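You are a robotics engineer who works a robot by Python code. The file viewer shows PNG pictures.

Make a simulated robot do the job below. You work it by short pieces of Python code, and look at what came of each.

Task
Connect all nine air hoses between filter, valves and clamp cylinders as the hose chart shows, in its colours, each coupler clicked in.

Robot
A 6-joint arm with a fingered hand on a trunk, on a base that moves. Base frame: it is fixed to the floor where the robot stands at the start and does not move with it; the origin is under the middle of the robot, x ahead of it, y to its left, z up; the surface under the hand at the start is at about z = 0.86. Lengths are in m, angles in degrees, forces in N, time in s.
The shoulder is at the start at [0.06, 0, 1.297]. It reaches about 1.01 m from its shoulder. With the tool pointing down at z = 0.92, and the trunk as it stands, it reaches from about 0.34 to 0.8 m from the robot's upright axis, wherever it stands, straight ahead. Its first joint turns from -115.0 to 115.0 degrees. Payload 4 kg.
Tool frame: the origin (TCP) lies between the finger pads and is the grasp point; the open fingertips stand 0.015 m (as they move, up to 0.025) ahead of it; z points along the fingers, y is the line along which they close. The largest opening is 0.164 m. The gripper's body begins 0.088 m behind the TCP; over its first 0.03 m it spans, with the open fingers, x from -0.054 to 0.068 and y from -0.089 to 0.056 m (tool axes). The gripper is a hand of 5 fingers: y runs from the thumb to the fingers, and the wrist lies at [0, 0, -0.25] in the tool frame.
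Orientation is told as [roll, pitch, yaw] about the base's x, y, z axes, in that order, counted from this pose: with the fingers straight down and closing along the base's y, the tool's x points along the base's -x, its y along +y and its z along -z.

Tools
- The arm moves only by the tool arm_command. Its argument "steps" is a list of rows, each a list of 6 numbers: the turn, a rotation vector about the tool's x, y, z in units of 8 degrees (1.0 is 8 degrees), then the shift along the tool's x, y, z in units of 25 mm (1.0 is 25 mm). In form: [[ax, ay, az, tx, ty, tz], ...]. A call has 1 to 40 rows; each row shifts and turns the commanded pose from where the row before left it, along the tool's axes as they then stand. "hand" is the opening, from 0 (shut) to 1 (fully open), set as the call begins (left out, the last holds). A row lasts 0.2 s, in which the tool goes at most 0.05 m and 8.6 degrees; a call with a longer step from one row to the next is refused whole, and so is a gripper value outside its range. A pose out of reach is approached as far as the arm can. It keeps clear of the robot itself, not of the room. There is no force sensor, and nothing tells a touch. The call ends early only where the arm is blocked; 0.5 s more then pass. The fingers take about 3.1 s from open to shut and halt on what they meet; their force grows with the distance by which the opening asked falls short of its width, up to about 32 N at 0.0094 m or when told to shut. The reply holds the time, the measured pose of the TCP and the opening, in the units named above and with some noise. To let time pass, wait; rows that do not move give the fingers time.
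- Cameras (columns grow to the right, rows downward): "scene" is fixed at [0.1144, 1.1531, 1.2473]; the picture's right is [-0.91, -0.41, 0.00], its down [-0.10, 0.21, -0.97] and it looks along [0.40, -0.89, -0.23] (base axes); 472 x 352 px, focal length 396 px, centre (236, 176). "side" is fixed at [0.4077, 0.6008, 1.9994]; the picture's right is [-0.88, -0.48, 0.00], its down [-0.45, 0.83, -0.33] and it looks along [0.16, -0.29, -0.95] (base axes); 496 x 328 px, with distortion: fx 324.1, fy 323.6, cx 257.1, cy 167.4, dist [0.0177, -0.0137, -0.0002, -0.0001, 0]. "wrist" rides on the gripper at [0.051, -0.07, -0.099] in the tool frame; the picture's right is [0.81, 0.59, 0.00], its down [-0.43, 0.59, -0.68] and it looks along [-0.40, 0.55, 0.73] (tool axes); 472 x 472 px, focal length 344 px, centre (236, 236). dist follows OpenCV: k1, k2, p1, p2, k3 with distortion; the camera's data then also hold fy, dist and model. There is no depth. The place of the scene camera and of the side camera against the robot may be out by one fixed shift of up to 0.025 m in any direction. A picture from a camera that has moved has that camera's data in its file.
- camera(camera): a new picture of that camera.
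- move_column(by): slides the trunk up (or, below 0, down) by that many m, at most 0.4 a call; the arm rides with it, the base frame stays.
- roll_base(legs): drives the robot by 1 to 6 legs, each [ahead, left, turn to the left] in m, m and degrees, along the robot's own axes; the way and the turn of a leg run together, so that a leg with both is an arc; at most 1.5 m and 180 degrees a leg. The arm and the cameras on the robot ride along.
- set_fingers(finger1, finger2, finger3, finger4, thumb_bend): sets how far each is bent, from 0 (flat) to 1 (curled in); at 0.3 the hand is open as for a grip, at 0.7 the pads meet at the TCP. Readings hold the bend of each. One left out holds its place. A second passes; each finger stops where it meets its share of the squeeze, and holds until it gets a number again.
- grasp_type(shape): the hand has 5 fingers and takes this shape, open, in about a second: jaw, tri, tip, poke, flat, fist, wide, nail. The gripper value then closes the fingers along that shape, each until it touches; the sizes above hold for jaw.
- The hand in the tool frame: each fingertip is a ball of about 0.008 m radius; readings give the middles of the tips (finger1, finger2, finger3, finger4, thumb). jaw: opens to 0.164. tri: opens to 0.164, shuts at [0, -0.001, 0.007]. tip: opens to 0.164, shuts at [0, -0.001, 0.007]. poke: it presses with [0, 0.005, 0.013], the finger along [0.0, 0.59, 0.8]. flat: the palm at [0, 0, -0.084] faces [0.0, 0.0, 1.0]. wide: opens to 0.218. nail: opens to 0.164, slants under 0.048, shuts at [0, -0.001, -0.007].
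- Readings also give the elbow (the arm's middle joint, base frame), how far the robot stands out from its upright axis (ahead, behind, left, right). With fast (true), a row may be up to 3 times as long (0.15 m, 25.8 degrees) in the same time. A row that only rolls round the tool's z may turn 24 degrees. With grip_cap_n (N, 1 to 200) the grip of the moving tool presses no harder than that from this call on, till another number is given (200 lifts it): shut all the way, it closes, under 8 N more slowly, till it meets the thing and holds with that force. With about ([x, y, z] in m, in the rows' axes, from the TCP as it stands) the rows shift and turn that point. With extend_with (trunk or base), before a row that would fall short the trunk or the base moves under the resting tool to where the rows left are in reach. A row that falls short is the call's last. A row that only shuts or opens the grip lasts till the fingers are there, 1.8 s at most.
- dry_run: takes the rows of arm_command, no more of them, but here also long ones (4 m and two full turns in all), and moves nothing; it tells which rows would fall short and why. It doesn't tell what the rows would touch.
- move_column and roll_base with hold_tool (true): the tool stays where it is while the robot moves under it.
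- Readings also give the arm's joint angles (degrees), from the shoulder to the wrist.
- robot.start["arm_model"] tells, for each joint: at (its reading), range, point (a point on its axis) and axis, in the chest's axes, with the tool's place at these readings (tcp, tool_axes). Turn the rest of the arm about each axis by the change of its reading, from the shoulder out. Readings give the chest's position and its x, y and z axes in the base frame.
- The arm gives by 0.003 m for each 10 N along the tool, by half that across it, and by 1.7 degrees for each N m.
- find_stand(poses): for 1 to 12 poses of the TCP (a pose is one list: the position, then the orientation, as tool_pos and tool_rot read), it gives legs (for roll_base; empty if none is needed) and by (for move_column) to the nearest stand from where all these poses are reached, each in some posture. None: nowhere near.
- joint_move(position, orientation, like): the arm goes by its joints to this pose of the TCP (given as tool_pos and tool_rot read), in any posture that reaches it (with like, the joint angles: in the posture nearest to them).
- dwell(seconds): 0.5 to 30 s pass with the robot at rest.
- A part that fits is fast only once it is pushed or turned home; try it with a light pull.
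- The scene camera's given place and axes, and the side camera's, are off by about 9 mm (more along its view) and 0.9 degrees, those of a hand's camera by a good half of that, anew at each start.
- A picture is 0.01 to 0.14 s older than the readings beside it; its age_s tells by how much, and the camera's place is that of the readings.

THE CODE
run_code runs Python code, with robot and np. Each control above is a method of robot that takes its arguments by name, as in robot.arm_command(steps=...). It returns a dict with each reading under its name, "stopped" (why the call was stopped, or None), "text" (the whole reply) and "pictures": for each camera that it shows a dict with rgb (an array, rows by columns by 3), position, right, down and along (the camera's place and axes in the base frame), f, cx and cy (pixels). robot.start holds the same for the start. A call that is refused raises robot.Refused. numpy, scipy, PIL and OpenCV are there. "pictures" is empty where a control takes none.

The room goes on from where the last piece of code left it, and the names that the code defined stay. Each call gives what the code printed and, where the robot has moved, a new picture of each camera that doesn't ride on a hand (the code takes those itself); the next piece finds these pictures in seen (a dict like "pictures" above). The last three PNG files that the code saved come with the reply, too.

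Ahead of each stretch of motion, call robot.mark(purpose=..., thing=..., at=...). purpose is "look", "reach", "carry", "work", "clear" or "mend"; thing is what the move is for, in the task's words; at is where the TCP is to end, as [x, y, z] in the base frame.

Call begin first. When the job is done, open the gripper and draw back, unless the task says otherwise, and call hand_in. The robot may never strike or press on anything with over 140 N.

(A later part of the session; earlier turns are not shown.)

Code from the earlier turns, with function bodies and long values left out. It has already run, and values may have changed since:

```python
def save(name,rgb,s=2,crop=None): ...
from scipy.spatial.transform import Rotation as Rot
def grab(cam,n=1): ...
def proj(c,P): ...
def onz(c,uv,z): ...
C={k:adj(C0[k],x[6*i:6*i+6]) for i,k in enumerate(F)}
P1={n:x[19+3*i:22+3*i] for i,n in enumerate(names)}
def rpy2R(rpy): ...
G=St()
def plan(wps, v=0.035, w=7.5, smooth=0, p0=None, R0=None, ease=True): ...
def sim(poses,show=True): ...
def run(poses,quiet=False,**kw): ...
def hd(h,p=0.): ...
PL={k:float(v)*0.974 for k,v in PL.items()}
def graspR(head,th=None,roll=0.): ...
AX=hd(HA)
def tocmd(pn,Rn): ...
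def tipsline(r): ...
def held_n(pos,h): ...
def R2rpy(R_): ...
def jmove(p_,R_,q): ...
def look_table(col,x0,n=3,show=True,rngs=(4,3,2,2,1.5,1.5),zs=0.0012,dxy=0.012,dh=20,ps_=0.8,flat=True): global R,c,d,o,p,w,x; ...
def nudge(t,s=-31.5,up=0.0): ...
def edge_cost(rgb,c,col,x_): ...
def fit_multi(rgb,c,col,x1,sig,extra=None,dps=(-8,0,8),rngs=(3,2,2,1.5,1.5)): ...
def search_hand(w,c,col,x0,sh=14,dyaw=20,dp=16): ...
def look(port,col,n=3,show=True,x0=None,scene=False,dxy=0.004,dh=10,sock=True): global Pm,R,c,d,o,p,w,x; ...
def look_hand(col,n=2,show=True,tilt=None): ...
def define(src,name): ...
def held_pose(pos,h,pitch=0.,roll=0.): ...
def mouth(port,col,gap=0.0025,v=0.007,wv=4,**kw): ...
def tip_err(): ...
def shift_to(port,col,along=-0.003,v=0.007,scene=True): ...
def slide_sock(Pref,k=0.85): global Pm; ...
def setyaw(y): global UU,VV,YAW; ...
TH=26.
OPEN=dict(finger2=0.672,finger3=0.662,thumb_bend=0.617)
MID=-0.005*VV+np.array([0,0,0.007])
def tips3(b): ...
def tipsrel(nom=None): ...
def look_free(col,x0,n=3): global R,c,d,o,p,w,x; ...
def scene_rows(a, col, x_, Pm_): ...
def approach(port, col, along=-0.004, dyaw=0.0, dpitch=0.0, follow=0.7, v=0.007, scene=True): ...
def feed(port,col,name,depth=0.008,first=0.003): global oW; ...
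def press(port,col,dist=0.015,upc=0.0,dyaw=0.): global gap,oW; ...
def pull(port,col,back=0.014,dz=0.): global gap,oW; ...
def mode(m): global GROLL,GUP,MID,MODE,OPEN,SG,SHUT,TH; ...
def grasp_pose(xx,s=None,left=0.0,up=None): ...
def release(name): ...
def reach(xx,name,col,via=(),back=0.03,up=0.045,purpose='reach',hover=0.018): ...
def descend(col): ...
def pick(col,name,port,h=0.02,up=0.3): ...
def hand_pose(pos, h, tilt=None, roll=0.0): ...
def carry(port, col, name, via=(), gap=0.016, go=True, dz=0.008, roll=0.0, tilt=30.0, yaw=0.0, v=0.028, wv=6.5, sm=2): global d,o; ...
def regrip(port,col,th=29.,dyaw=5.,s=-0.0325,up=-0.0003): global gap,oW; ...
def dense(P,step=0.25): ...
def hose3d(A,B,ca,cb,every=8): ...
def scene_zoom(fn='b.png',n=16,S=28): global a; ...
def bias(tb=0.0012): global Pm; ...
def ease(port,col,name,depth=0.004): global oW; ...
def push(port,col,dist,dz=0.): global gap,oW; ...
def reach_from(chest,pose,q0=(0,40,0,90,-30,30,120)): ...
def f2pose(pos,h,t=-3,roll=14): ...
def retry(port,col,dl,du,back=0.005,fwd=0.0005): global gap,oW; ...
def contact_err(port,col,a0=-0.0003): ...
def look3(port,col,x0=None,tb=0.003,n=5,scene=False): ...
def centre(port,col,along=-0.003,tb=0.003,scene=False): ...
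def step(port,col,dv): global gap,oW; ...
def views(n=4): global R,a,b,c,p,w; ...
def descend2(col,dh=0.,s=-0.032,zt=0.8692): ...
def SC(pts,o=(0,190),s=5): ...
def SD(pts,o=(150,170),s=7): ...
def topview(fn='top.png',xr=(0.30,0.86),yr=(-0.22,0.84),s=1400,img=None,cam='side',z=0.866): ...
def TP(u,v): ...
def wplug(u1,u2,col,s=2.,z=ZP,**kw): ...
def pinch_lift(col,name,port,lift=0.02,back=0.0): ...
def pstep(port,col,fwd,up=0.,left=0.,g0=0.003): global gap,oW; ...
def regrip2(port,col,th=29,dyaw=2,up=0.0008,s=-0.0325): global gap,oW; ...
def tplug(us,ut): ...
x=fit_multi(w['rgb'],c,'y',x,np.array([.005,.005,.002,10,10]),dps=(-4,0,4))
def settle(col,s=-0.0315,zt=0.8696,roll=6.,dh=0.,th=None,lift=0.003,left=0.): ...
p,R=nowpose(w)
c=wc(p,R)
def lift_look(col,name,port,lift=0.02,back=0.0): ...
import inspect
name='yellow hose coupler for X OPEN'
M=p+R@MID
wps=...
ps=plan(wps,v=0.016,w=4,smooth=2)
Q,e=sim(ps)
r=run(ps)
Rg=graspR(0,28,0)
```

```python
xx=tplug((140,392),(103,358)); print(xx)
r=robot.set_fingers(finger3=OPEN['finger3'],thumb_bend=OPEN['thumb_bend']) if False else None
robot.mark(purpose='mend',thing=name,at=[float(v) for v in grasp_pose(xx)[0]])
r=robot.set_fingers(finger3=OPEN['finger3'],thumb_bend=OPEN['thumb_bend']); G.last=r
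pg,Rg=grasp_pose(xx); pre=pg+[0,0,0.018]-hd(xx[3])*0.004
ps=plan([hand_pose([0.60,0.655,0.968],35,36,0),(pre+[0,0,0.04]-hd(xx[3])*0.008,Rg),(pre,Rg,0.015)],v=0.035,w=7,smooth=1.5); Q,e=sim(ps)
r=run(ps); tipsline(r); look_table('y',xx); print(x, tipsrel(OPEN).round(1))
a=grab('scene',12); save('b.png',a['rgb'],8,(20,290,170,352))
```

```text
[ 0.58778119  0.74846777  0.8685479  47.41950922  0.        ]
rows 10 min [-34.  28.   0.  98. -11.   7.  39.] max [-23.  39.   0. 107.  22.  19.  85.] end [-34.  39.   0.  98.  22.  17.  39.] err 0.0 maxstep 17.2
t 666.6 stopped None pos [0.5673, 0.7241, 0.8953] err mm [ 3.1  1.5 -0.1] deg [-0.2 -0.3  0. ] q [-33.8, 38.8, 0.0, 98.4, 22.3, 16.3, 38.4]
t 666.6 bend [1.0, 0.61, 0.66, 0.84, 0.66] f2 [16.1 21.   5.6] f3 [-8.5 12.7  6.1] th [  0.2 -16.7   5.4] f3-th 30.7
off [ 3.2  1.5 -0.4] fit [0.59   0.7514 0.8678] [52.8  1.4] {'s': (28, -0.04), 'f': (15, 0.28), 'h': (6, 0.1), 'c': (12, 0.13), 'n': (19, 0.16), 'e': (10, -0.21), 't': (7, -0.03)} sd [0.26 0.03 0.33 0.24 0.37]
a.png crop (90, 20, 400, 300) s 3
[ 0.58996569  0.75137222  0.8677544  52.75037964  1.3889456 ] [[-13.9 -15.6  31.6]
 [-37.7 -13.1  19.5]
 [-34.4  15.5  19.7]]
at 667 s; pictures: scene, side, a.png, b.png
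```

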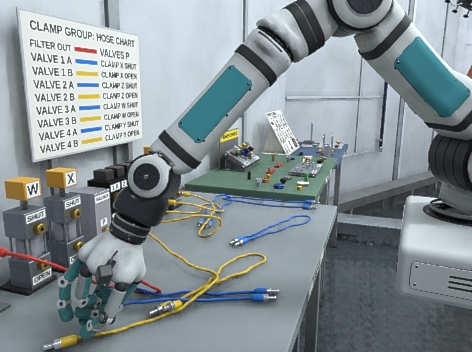

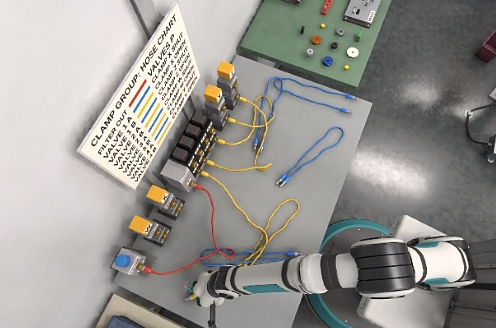

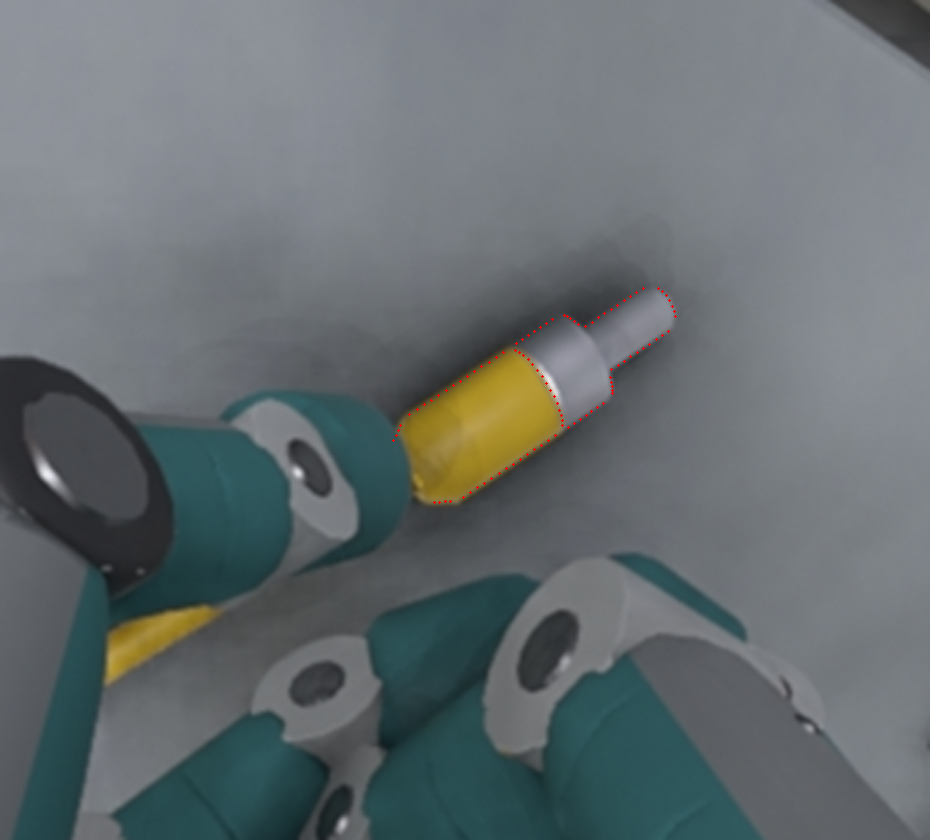

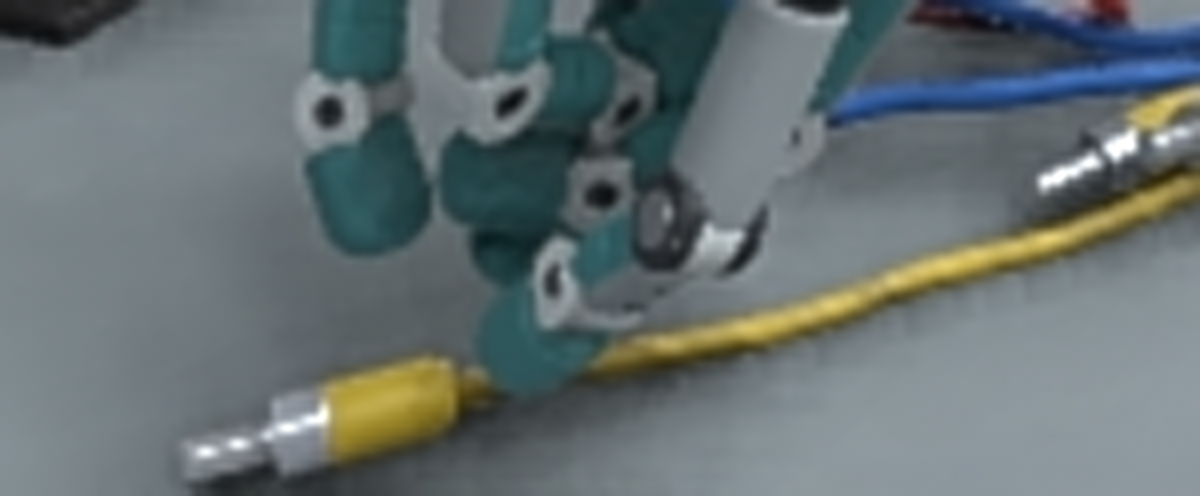

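```python
lf=np.cross([0,0,1.],hd(x[3]))
for u in [(195,622),(150,645),(112,665)]:
    for z in (0.8642,0.8665):
        q=onz(c,np.array(u)/3+[90,20],z)-x[:3]; print(u,z,'s %.1f left %.1f'%(q@hd(x[3])*1e3,q@lf*1e3))
cs=C['scene']
ref=proj(cs,x[:3]+np.outer([PL['s_tip'],PL['s_col'],0,-0.019],hd(x[3],x[4]))); print((ref-[20,290])*8)
obs=np.array([(190,460),(285,435),(330,424),(445,393)])/8+[20,290]; off=(obs-ref).mean(0); print((obs-ref).round(2))
for u in [(470,388),(620,359),(700,343),(760,330)]:
    for z in (0.8642,0.8665):
        q=onz(cs,np.array(u)/8+[20,290]-off,z)-x[:3]; print(u,z,'s %.1f left %.1f'%(q@hd(x[3])*1e3,q@lf*1e3))
```

```text
(195, 622) 0.8642 s -61.5 left -1.9
(195, 622) 0.8665 s -61.3 left -0.4
(150, 645) 0.8642 s -68.7 left -0.7
(150, 645) 0.8665 s -68.4 left 0.7
(112, 665) 0.8642 s -74.7 left 0.1
(112, 665) 0.8665 s -74.3 left 1.5
[[167.61323289 466.33679004]
 [254.86543815 444.99715856]
 [307.04907086 432.23439242]
 [414.14291212 406.04201024]]
[[ 2.8  -0.79]
 [ 3.77 -1.25]
 [ 2.87 -1.03]
 [ 3.86 -1.63]]
(470, 388) 0.8642 s -24.6 left -5.1
(470, 388) 0.8665 s -24.4 left -1.5
(620, 359) 0.8642 s -52.1 left -1.4
(620, 359) 0.8665 s -51.7 left 2.1
(700, 343) 0.8642 s -67.2 left 0.4
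(700, 343) 0.8665 s -66.7 left 3.9
(760, 330) 0.8642 s -78.7 left 1.4
(760, 330) 0.8665 s -78.1 left 4.9
at 667 s; pictures: none, as the robot has not moved
```

```python
M=x[:3]-0.0300*hd(x[3]); M[2]=0.8684
pg,Rg=tocmd(*hand_pose(M,x[3],TH,-2))
r=run(plan([(pg+[0,0,0.008],Rg,0.008),(pg,Rg,0.004)],smooth=1)); tipsline(r)
look_table('y',x,dxy=0.004,dh=5,zs=0.0015); print(tipsrel().round(1)); print(tipsrel(OPEN).round(1),'z',(p+R@MID)[2].round(4))
a=grab('scene',12); save('b.png',a['rgb'],8,(20,290,170,352))
```

```text
t 668.1 stopped None pos [0.5703, 0.7269, 0.8761] err mm [ 2.1  1.3 -0.4] deg [-0.   0.1  0.2] q [-33.3, 41.6, 0.0, 96.5, 27.3, 16.5, 27.6]
t 668.1 bend [1.0, 0.61, 0.66, 0.84, 0.66] f2 [16.1 21.   5.6] f3 [-8.5 12.7  6.1] th [ -0.6 -13.8   4.7] f3-th 27.7
off [2.9 1.5 1. ] fit [0.5899 0.752  0.8686] [52.6  0.8] {'s': (28, -0.01), 'f': (15, 0.26), 'h': (7, -0.13), 'c': (13, -0.07), 'n': (20, 0.14), 'e': (10, -0.31), 't': (7, 0.1)} sd [0.27 0.03 0.28 0.24 0.32]
a.png crop (90, 20, 400, 300) s 3
[[ -9.  -14.8  14.7]
 [-31.8 -15.1   2.4]
 [-33.3  12.6   2.5]]
[[ -8.6 -15.   13.3]
 [-32.4 -15.1   1.1]
 [-32.   13.6   0.5]] z 0.8698
at 668 s; pictures: scene, side, a.png, b.png
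```

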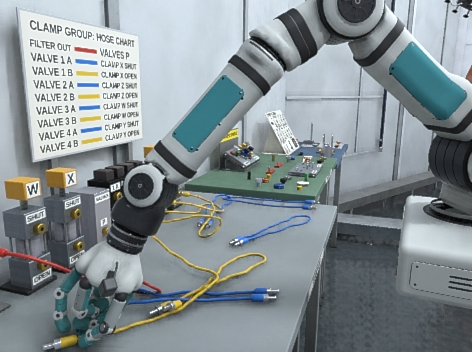

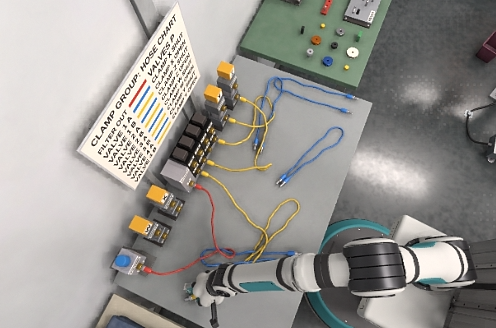

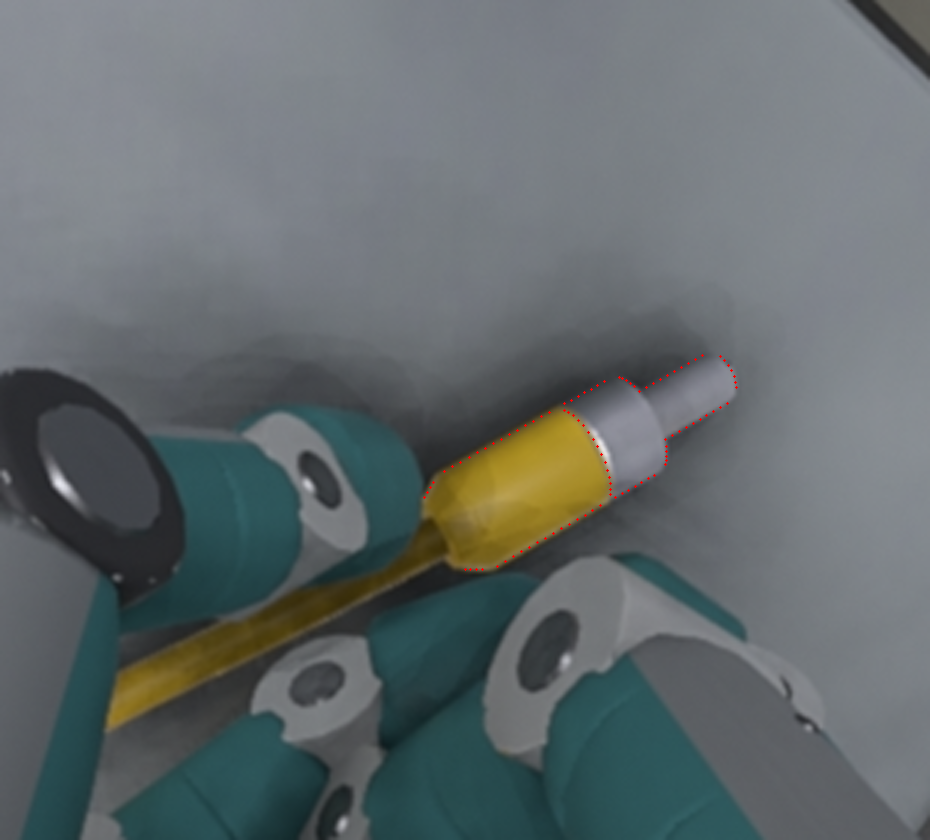

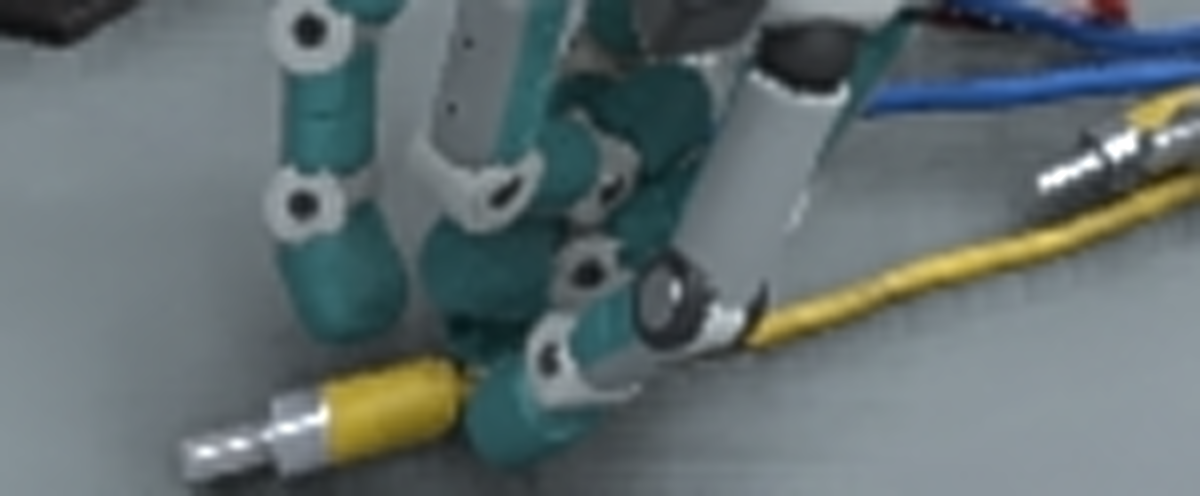

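```python
Mc=G.p+G.R@MID; Mn=Mc+hd(x[3])*0.0027+np.cross([0,0,1.],hd(x[3]))*0.0003+[0,0,-0.0010]
Rn=Rot.from_rotvec(hd(x[3])*np.radians(5)).as_matrix()@G.R; pn=Mn-Rn@MID
r=run(plan([(pn+[0,0,0.003],Rn,0.006),(pn,Rn,0.003)],w=5,smooth=0.5)); tipsline(r)
look_table('y',x,dxy=0.004,dh=5,zs=0.0015); print(tipsrel().round(1)); print(tipsrel(OPEN).round(1),'z',(p+R@MID)[2].round(4))
a=grab('scene',12); save('b.png',a['rgb'],8,(20,290,170,352))
```

```text
t 669.2 stopped None pos [0.5721, 0.7263, 0.8791] err mm [ 1.9 -1.3  3.7] deg [-0.  -0.3  0. ] q [-31.6, 42.6, 0.0, 94.7, 36.6, 20.8, 19.7]
t 669.2 bend [1.0, 0.61, 0.66, 0.84, 0.66] f2 [16.1 21.   5.6] f3 [-8.5 12.7  6.1] th [  0.  -15.8   5.8] f3-th 29.7
off [ 2.4 -0.1  3.2] fit [0.5889 0.7511 0.8693] [52.2  0.5] {'s': (28, -0.01), 'f': (15, 0.22), 'h': (4, -0.0), 'c': (13, 0.06), 'n': (20, 0.07), 'e': (10, -0.31), 't': (7, 0.09)} sd [0.25 0.03 0.3  0.22 0.32]
a.png crop (90, 20, 400, 300) s 3
[[ -6.5 -16.6  13.9]
 [-29.3 -15.9   1.5]
 [-30.4  13.8   3. ]]
[[ -6.1 -16.7  12.6]
 [-29.9 -15.8   0.2]
 [-29.5  12.9   2.1]] z 0.871
at 669 s; pictures: scene, side, a.png, b.png
```

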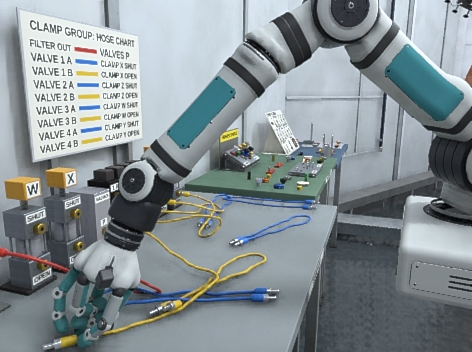

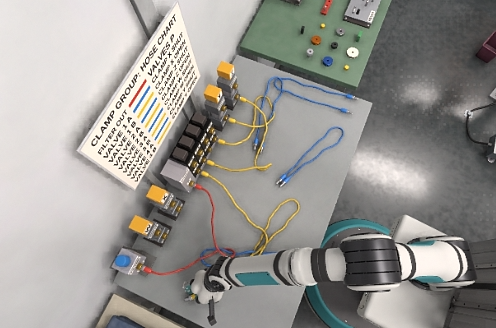

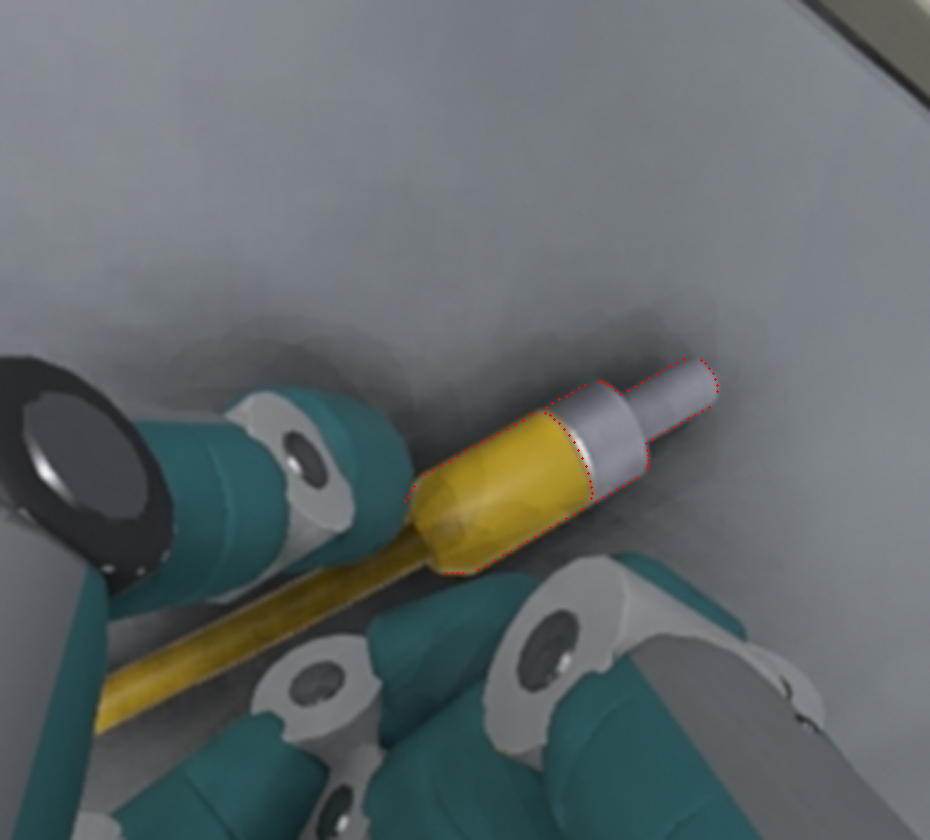

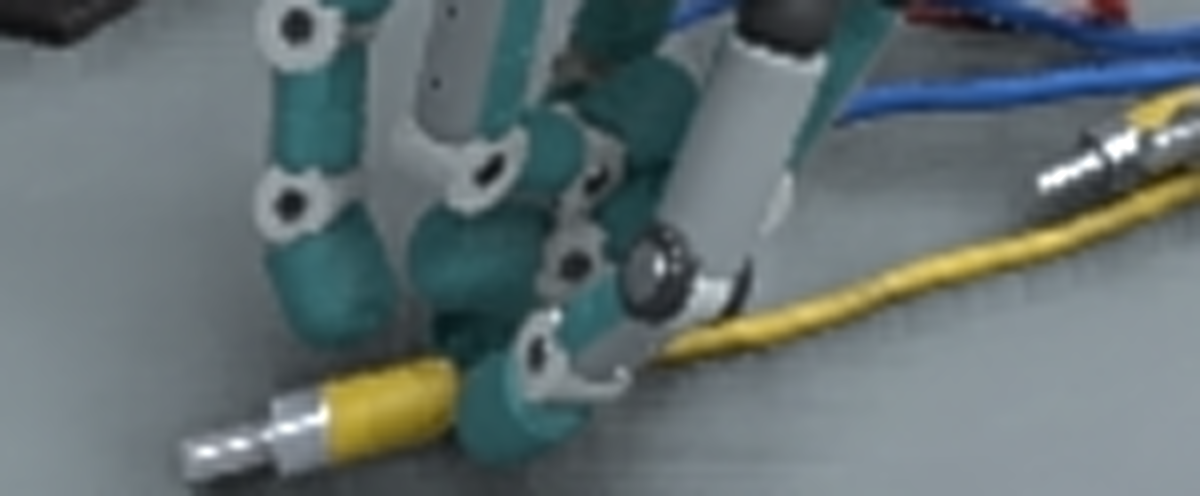

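```python
r=run(plan([(G.p+np.cross([0,0,1.],hd(x[3]))*0.0007+[0,0,-0.0018],G.R,0.002)])); tipsline(r)
look_table('y',x,dxy=0.004,dh=5,zs=0.0015); print(tipsrel().round(1)); print(tipsrel(OPEN).round(1),'z',(p+R@MID)[2].round(4))
```

```text
t 669.9 stopped None pos [0.5726, 0.7267, 0.8786] err mm [ 3.  -1.3  5. ] deg [-0.1 -0.4  0.1] q [-31.6, 42.8, 0.0, 94.6, 36.8, 20.7, 19.4]
t 669.9 bend [1.0, 0.61, 0.67, 0.84, 0.66] f2 [16.1 21.   5.6] f3 [-8.5 12.7  6.1] th [  0.5 -14.7   5.9] f3-th 28.8
off [ 3.7 -0.2  4.9] fit [0.5893 0.7507 0.8699] [52.3  0.7] {'s': (28, -0.0), 'f': (15, 0.26), 'h': (4, 0.01), 'c': (14, 0.07), 'n': (19, 0.0), 'e': (10, -0.26), 't': (7, 0.13)} sd [0.27 0.03 0.32 0.23 0.35]
a.png crop (90, 20, 400, 300) s 3
[[ -5.8 -16.5  13.3]
 [-28.6 -15.7   0.9]
 [-28.8  13.1   2.7]]
[[ -5.3 -16.6  12. ]
 [-29.1 -15.7  -0.4]
 [-28.7  13.    1.5]] z 0.871
at 670 s; pictures: scene, side, a.png
```

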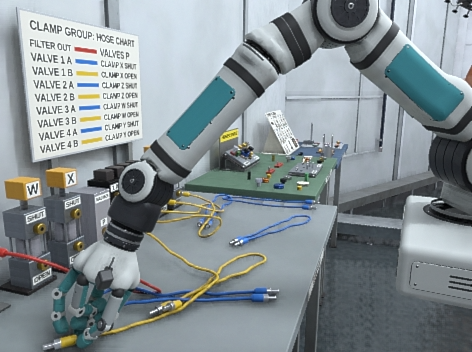

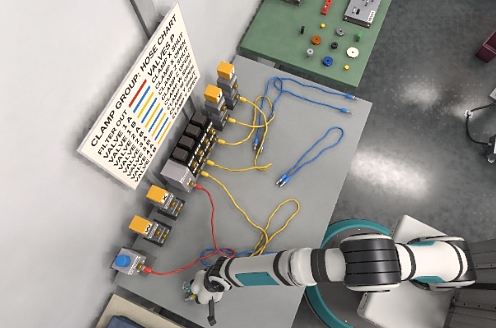

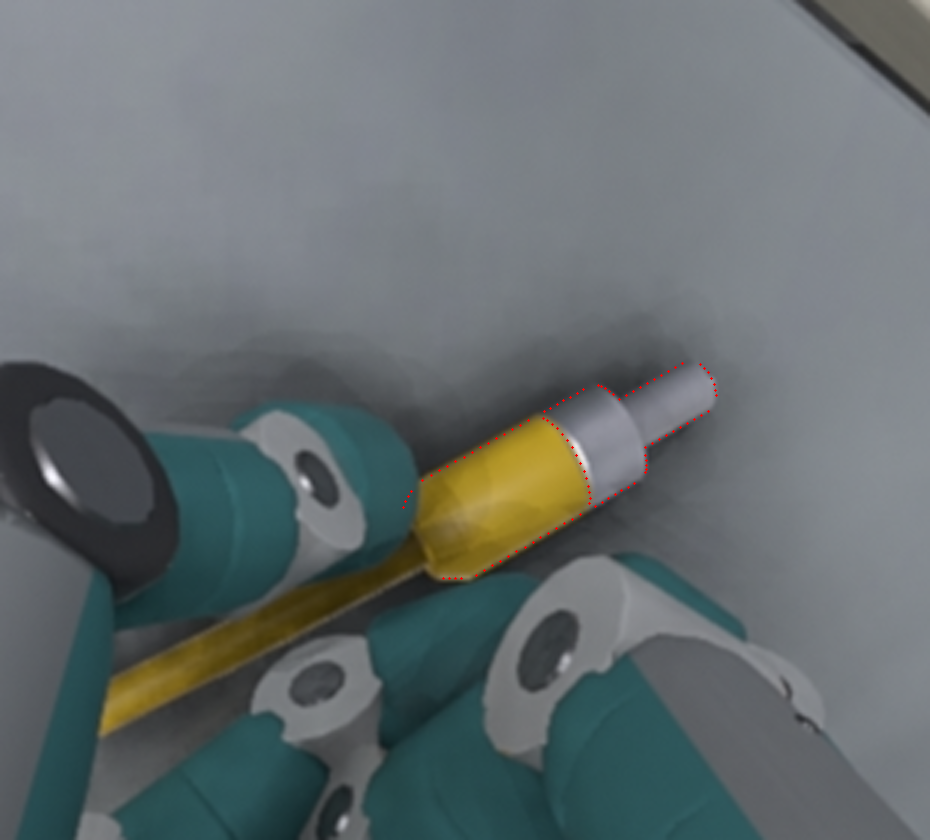

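```python
r=run(plan([(G.p+np.cross([0,0,1.],hd(x[3]))*0.0005+[0,0,0.0028],G.R,0.003)])); tipsline(r)
r=robot.set_fingers(finger3=0.716,thumb_bend=0.706); G.last=r; tipsline(r)
look_hand('y',tilt=TH); print(x)
```

```text
t 670.6 stopped None pos [0.573, 0.7279, 0.8786] err mm [ 3.8 -0.4  2.2] deg [-0.1 -0.4  0. ] q [-31.7, 42.6, 0.0, 94.6, 36.4, 20.8, 19.9]
t 670.6 bend [1.0, 0.61, 0.66, 0.84, 0.66] f2 [16.1 21.   5.6] f3 [-9.3 11.3  7.4] th [  0.3 -15.6   5.8] f3-th 28.6
t 671.8 bend [1.0, 0.61, 0.7, 0.84, 0.71] f2 [16.1 21.   5.6] f3 [-5.7  4.9  7.1] th [-0.5 -8.5  8. ] f3-th 14.4
costs [(54.4, np.float64(0.7)), (54.5, np.float64(0.6)), (54.8, np.float64(0.6)), (54.8, np.float64(0.6)), (54.9, np.float64(0.6))] fit [0.5903 0.7513 0.8691] [52.6  0.7] {'s': (23, -0.01), 'f': (15, 0.2), 'h': (0, None), 'c': (14, 0.0), 'n': (20, 0.22), 'e': (10, -0.34), 't': (7, 0.19)} sd [0.36 0.04 0.43 0.26 0.4 ]
inhand [19.8  7.6 21.4] tilt 27.4 yaw -0.3
f2 s -6.6 left -13.9 up 14.3 (20.0); f3 s -28.8 left -5.5 up 1.2 (5.6); th s -27.7 left 8.9 up 0.7 (8.9); 
[ 0.59029675  0.75133343  0.86913973 52.55068516  0.69259593]
at 672 s; pictures: scene, side, a.png
```

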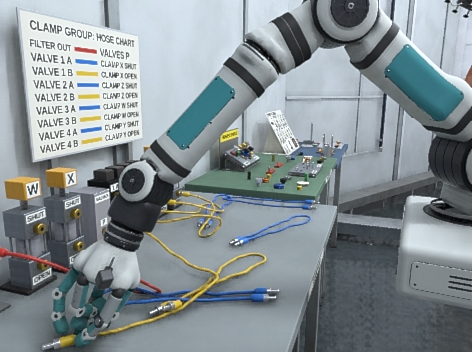

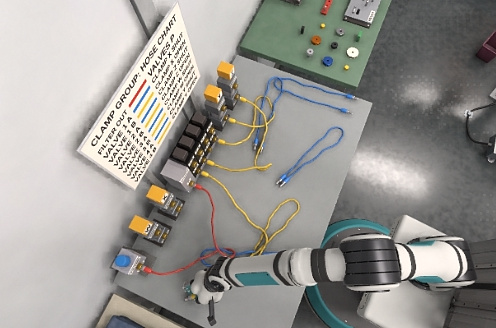

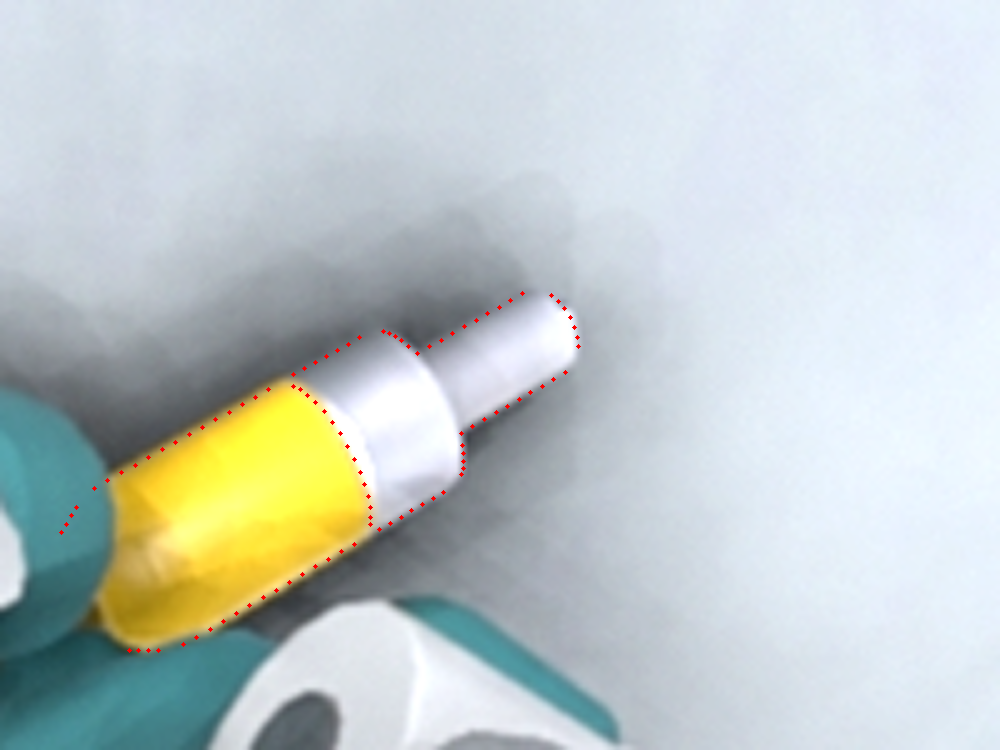

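```python
robot.mark(purpose='carry',thing=name,at=[float(v) for v in P1['XO']-AX*0.04])
r=run(plan([(G.p+[0,0,0.014],G.R,0.004)],smooth=0.5)); tipsline(r)
look_hand('y',tilt=TH+1); print(x)
a=grab('scene',12); save('b.png',a['rgb'],8,(20,290,170,352))
```

```text
t 673.3 stopped None pos [0.5715, 0.7277, 0.89] err mm [ 2.3 -0.6 -0.4] deg [-0.   0.   0.1] q [-31.7, 41.2, 0.0, 94.9, 35.0, 21.9, 21.5]
t 673.3 bend [1.0, 0.61, 0.7, 0.84, 0.7] f2 [16.1 21.   5.6] f3 [-4.9  1.6  7.4] th [ -0.2 -12.2   9.2] f3-th 14.7
costs [(38.6, np.float64(-1.8)), (38.7, np.float64(-1.8)), (38.7, np.float64(-1.8)), (38.7, np.float64(-1.8)), (38.7, np.float64(-1.8))] fit [0.5864 0.7531 0.8778] [51.  -1.8] {'s': (26, -0.02), 'f': (15, 0.15), 'h': (1, 0.47), 'c': (14, -0.11), 'n': (20, 0.09), 'e': (10, -0.19), 't': (7, 0.26)} sd [0.3  0.04 0.38 0.22 0.36]
inhand [19.   4.  23.7] tilt 29.6 yaw -1.9
f2 s -6.2 left -17.3 up 17.0 (24.2); f3 s -28.3 left -6.1 up 2.6 (6.6); th s -27.7 left 8.5 up 1.1 (8.6); 
[ 0.58635683  0.7531454   0.87775494 51.00544222 -1.79624147]
at 673 s; pictures: scene, side, a.png, b.png
```

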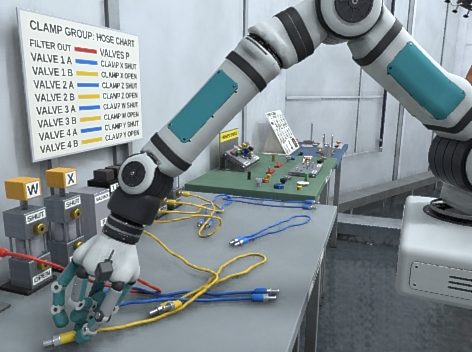

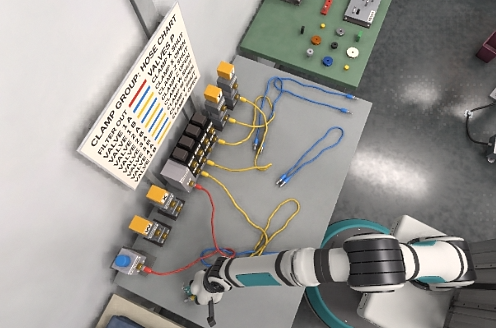

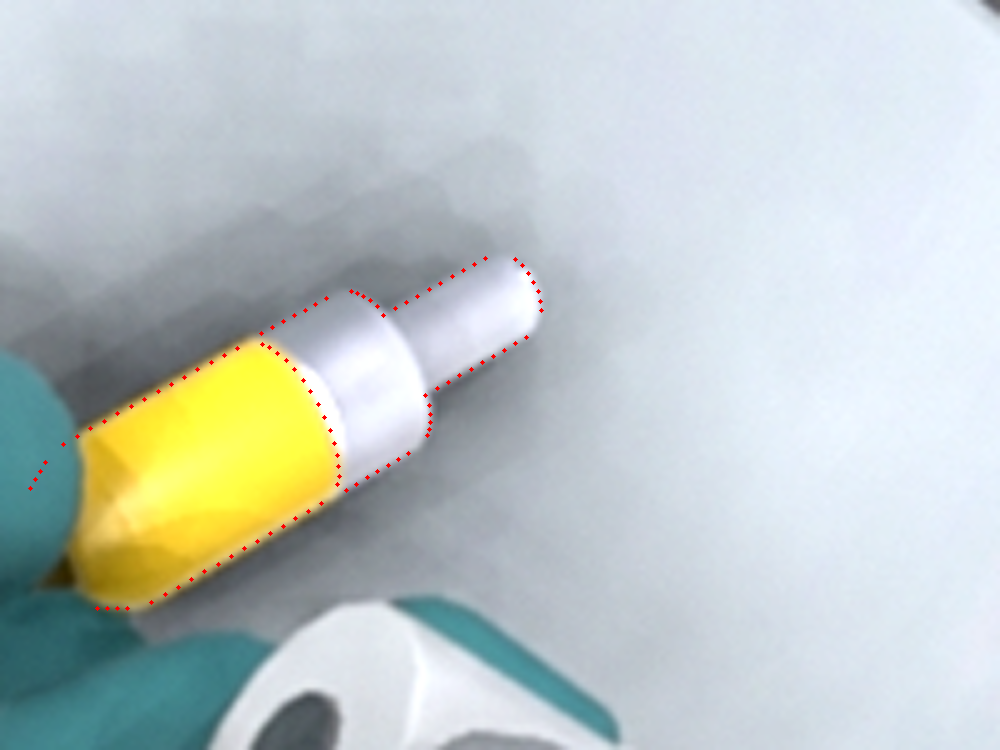

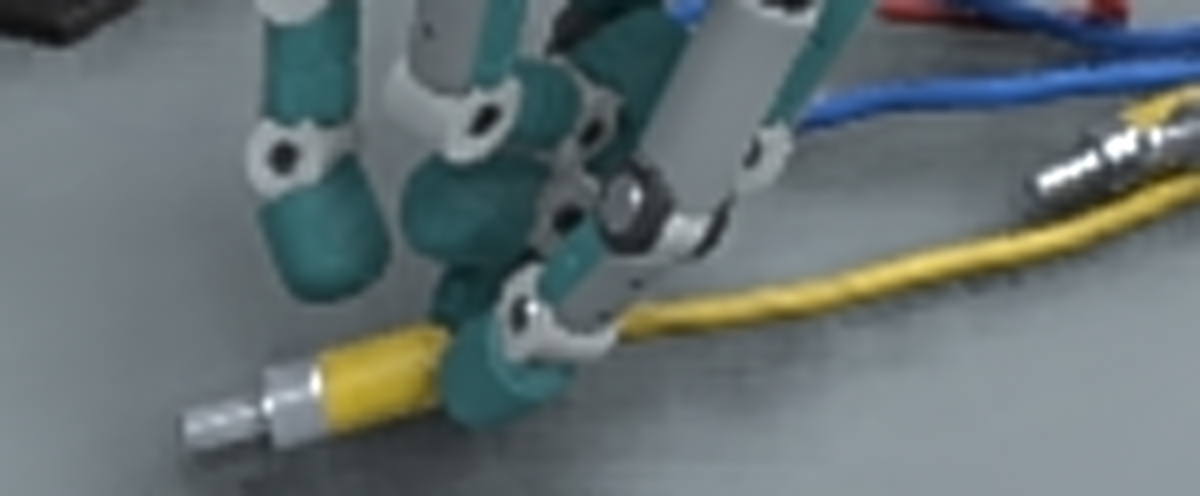

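```python
M=p+R@MID; print(M)
wps=[hand_pose([0.570,0.716,0.910],49,32,3),hand_pose([0.578,0.690,0.950],43,37,1)]
ps=plan(wps,v=0.012,w=3,smooth=1.5)
r=run(ps); tipsline(r); look_hand('y',tilt=TH+1); print(x)
a=grab('scene',4); save('b.png',a['rgb'],5,(0,170,300,352))
```

```text
[0.57139425 0.72983247 0.88190373]
t 675.5 stopped None pos [0.5804, 0.6886, 0.9573] err mm [ 3.5 -0.  -0.2] deg [-0.3  0.1  0.3] q [-29.8, 29.6, 0.0, 106.8, 49.0, 11.6, 13.4]
t 675.5 bend [1.0, 0.61, 0.69, 0.84, 0.7] f2 [16.1 21.   5.6] f3 [-5.   1.9  8.6] th [ -0.3 -13.3   8. ] f3-th 15.9
costs [(47.8, np.float64(21.3)), (47.8, np.float64(21.3)), (47.8, np.float64(21.3)), (47.8, np.float64(21.3)), (50.2, np.float64(21.3))] fit [0.6021 0.7123 0.9515] [41.7 21.3] {'s': (28, 0.04), 'f': (15, -0.01), 'h': (3, -0.23), 'c': (14, -0.07), 'n': (9, -0.12), 'e': (9, -0.02), 't': (7, -0.11)} sd [0.34 0.04 0.31 0.33 0.48]
inhand [21.2  5.6 23.1] tilt 15.4 yaw -1.2
f2 s -4.4 left -16.3 up 16.9 (23.5); f3 s -28.9 left -5.1 up 7.1 (8.7); th s -29.6 left 10.8 up 7.6 (13.2); 
[ 0.60213722  0.71233266  0.95149999 41.73876632 21.31569507]
at 676 s; pictures: scene, side, a.png, b.png
```

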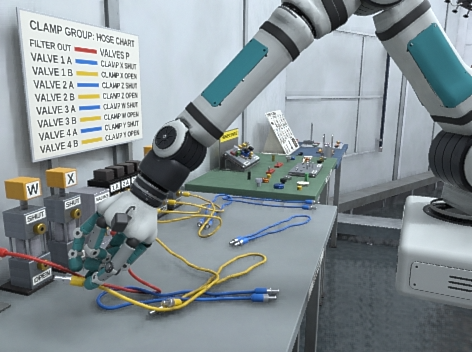

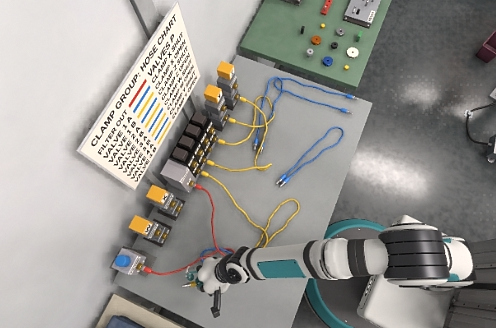

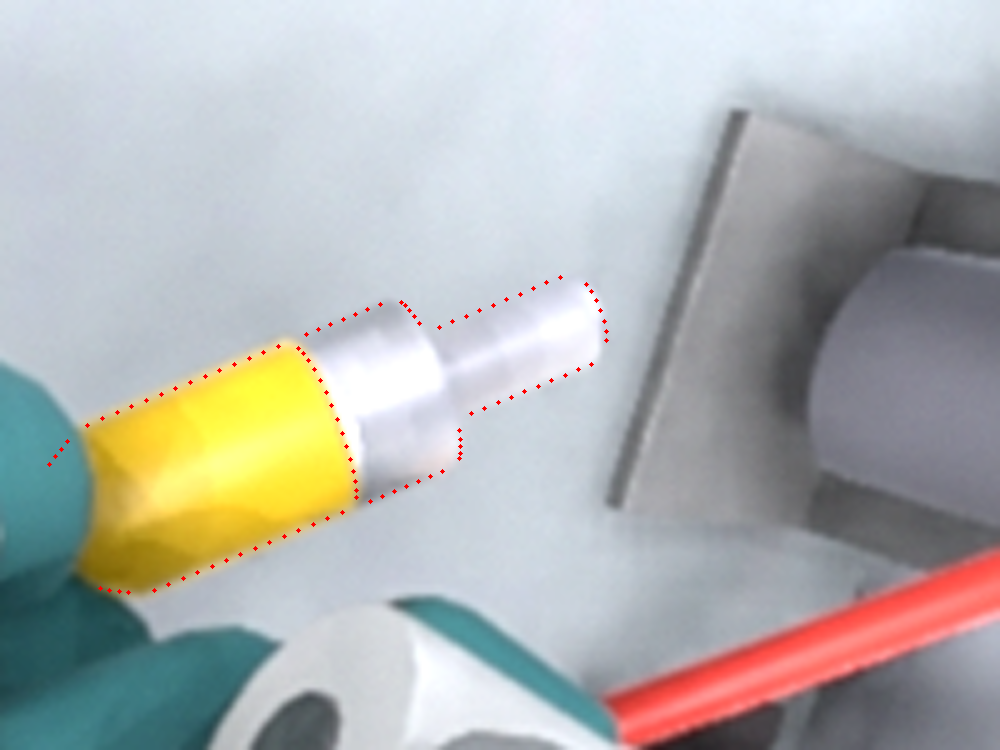

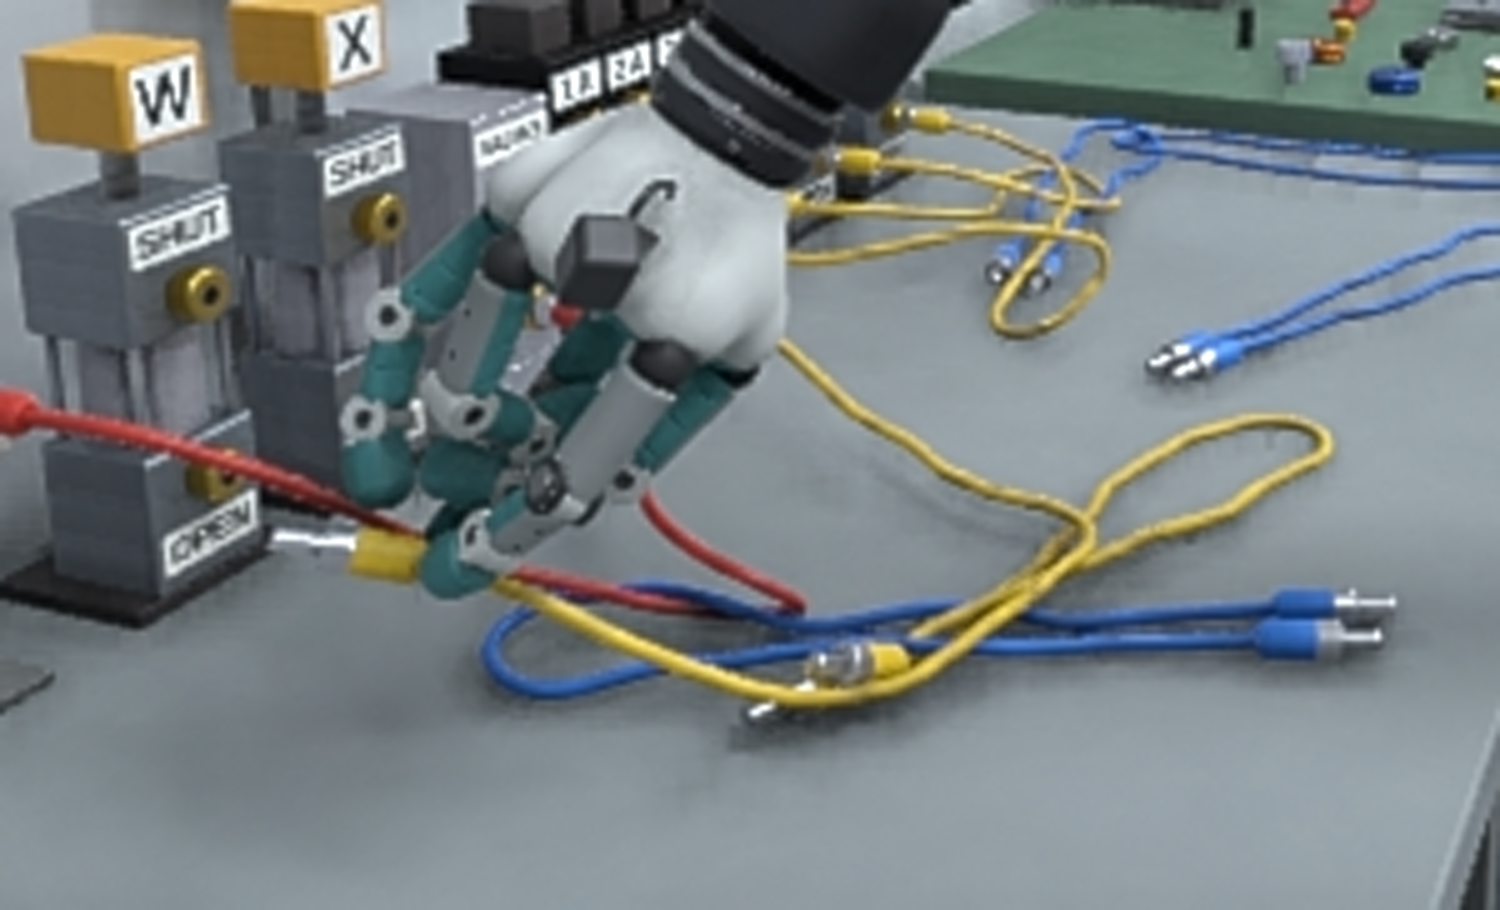

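```python
wps=[hand_pose([0.607,0.650,0.953],35,43,0),hand_pose([0.645,0.595,0.957],22,43,0),hand_pose([0.672,0.555,0.953],12,39,0)]
ps=plan(wps,v=0.014,w=3.5,smooth=1.5); Q,e=sim(ps)
r=run(ps); tipsline(r); look_hand('y',tilt=22); print(x)
a=grab('scene',4); save('b.png',a['rgb'],5,(0,170,300,352)); b=grab('side',4); save('c.png',b['rgb'],5,(120,120,340,320))
```

```text
rows 14 min [ -30.   29.    0.  104.   53.    2. -234.] max [-22.  32.   0. 111. 314.  10.  10.] end [ -22.   32.    0.  104.  314.    8. -234.] err 0.0 maxstep 52.8
t 678.1 stopped None pos [0.6454, 0.5934, 0.965] err mm [-24.7  39.    4.6] deg [ 1.5 -2.9 10.8] q [-23.1, 29.4, 0.0, 108.6, 137.5, 0.4, -64.8]
t 678.1 bend [1.0, 0.61, 0.69, 0.84, 0.7] f2 [16.1 21.   5.6] f3 [-5.   1.9  8.6] th [  0.4 -11.6   8.3] f3-th 14.5
costs [(46.0, np.float64(26.0)), (46.0, np.float64(26.0)), (46.0, np.float64(26.0)), (46.0, np.float64(26.0)), (46.1, np.float64(26.0))] fit [0.6738 0.6063 0.9635] [16.7 26. ] {'s': (28, 0.11), 'f': (15, -0.04), 'h': (0, None), 'c': (11, -0.47), 'n': (20, -0.21), 'e': (10, 0.02), 't': (7, 0.11)} sd [0.39 0.14 0.31 0.28 0.45]
inhand [20.8  6.6 21.8] tilt 16.1 yaw -5.4
f2 s -3.1 left -15.5 up 15.6 (21.9); f3 s -28.2 left -6.1 up 5.5 (8.2); th s -28.7 left 8.4 up 6.1 (10.3); 
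[ 0.67376974  0.60633725  0.96346756 16.6713719  25.99020725]
at 680 s; pictures: scene, side, a.png, b.png, c.png
```

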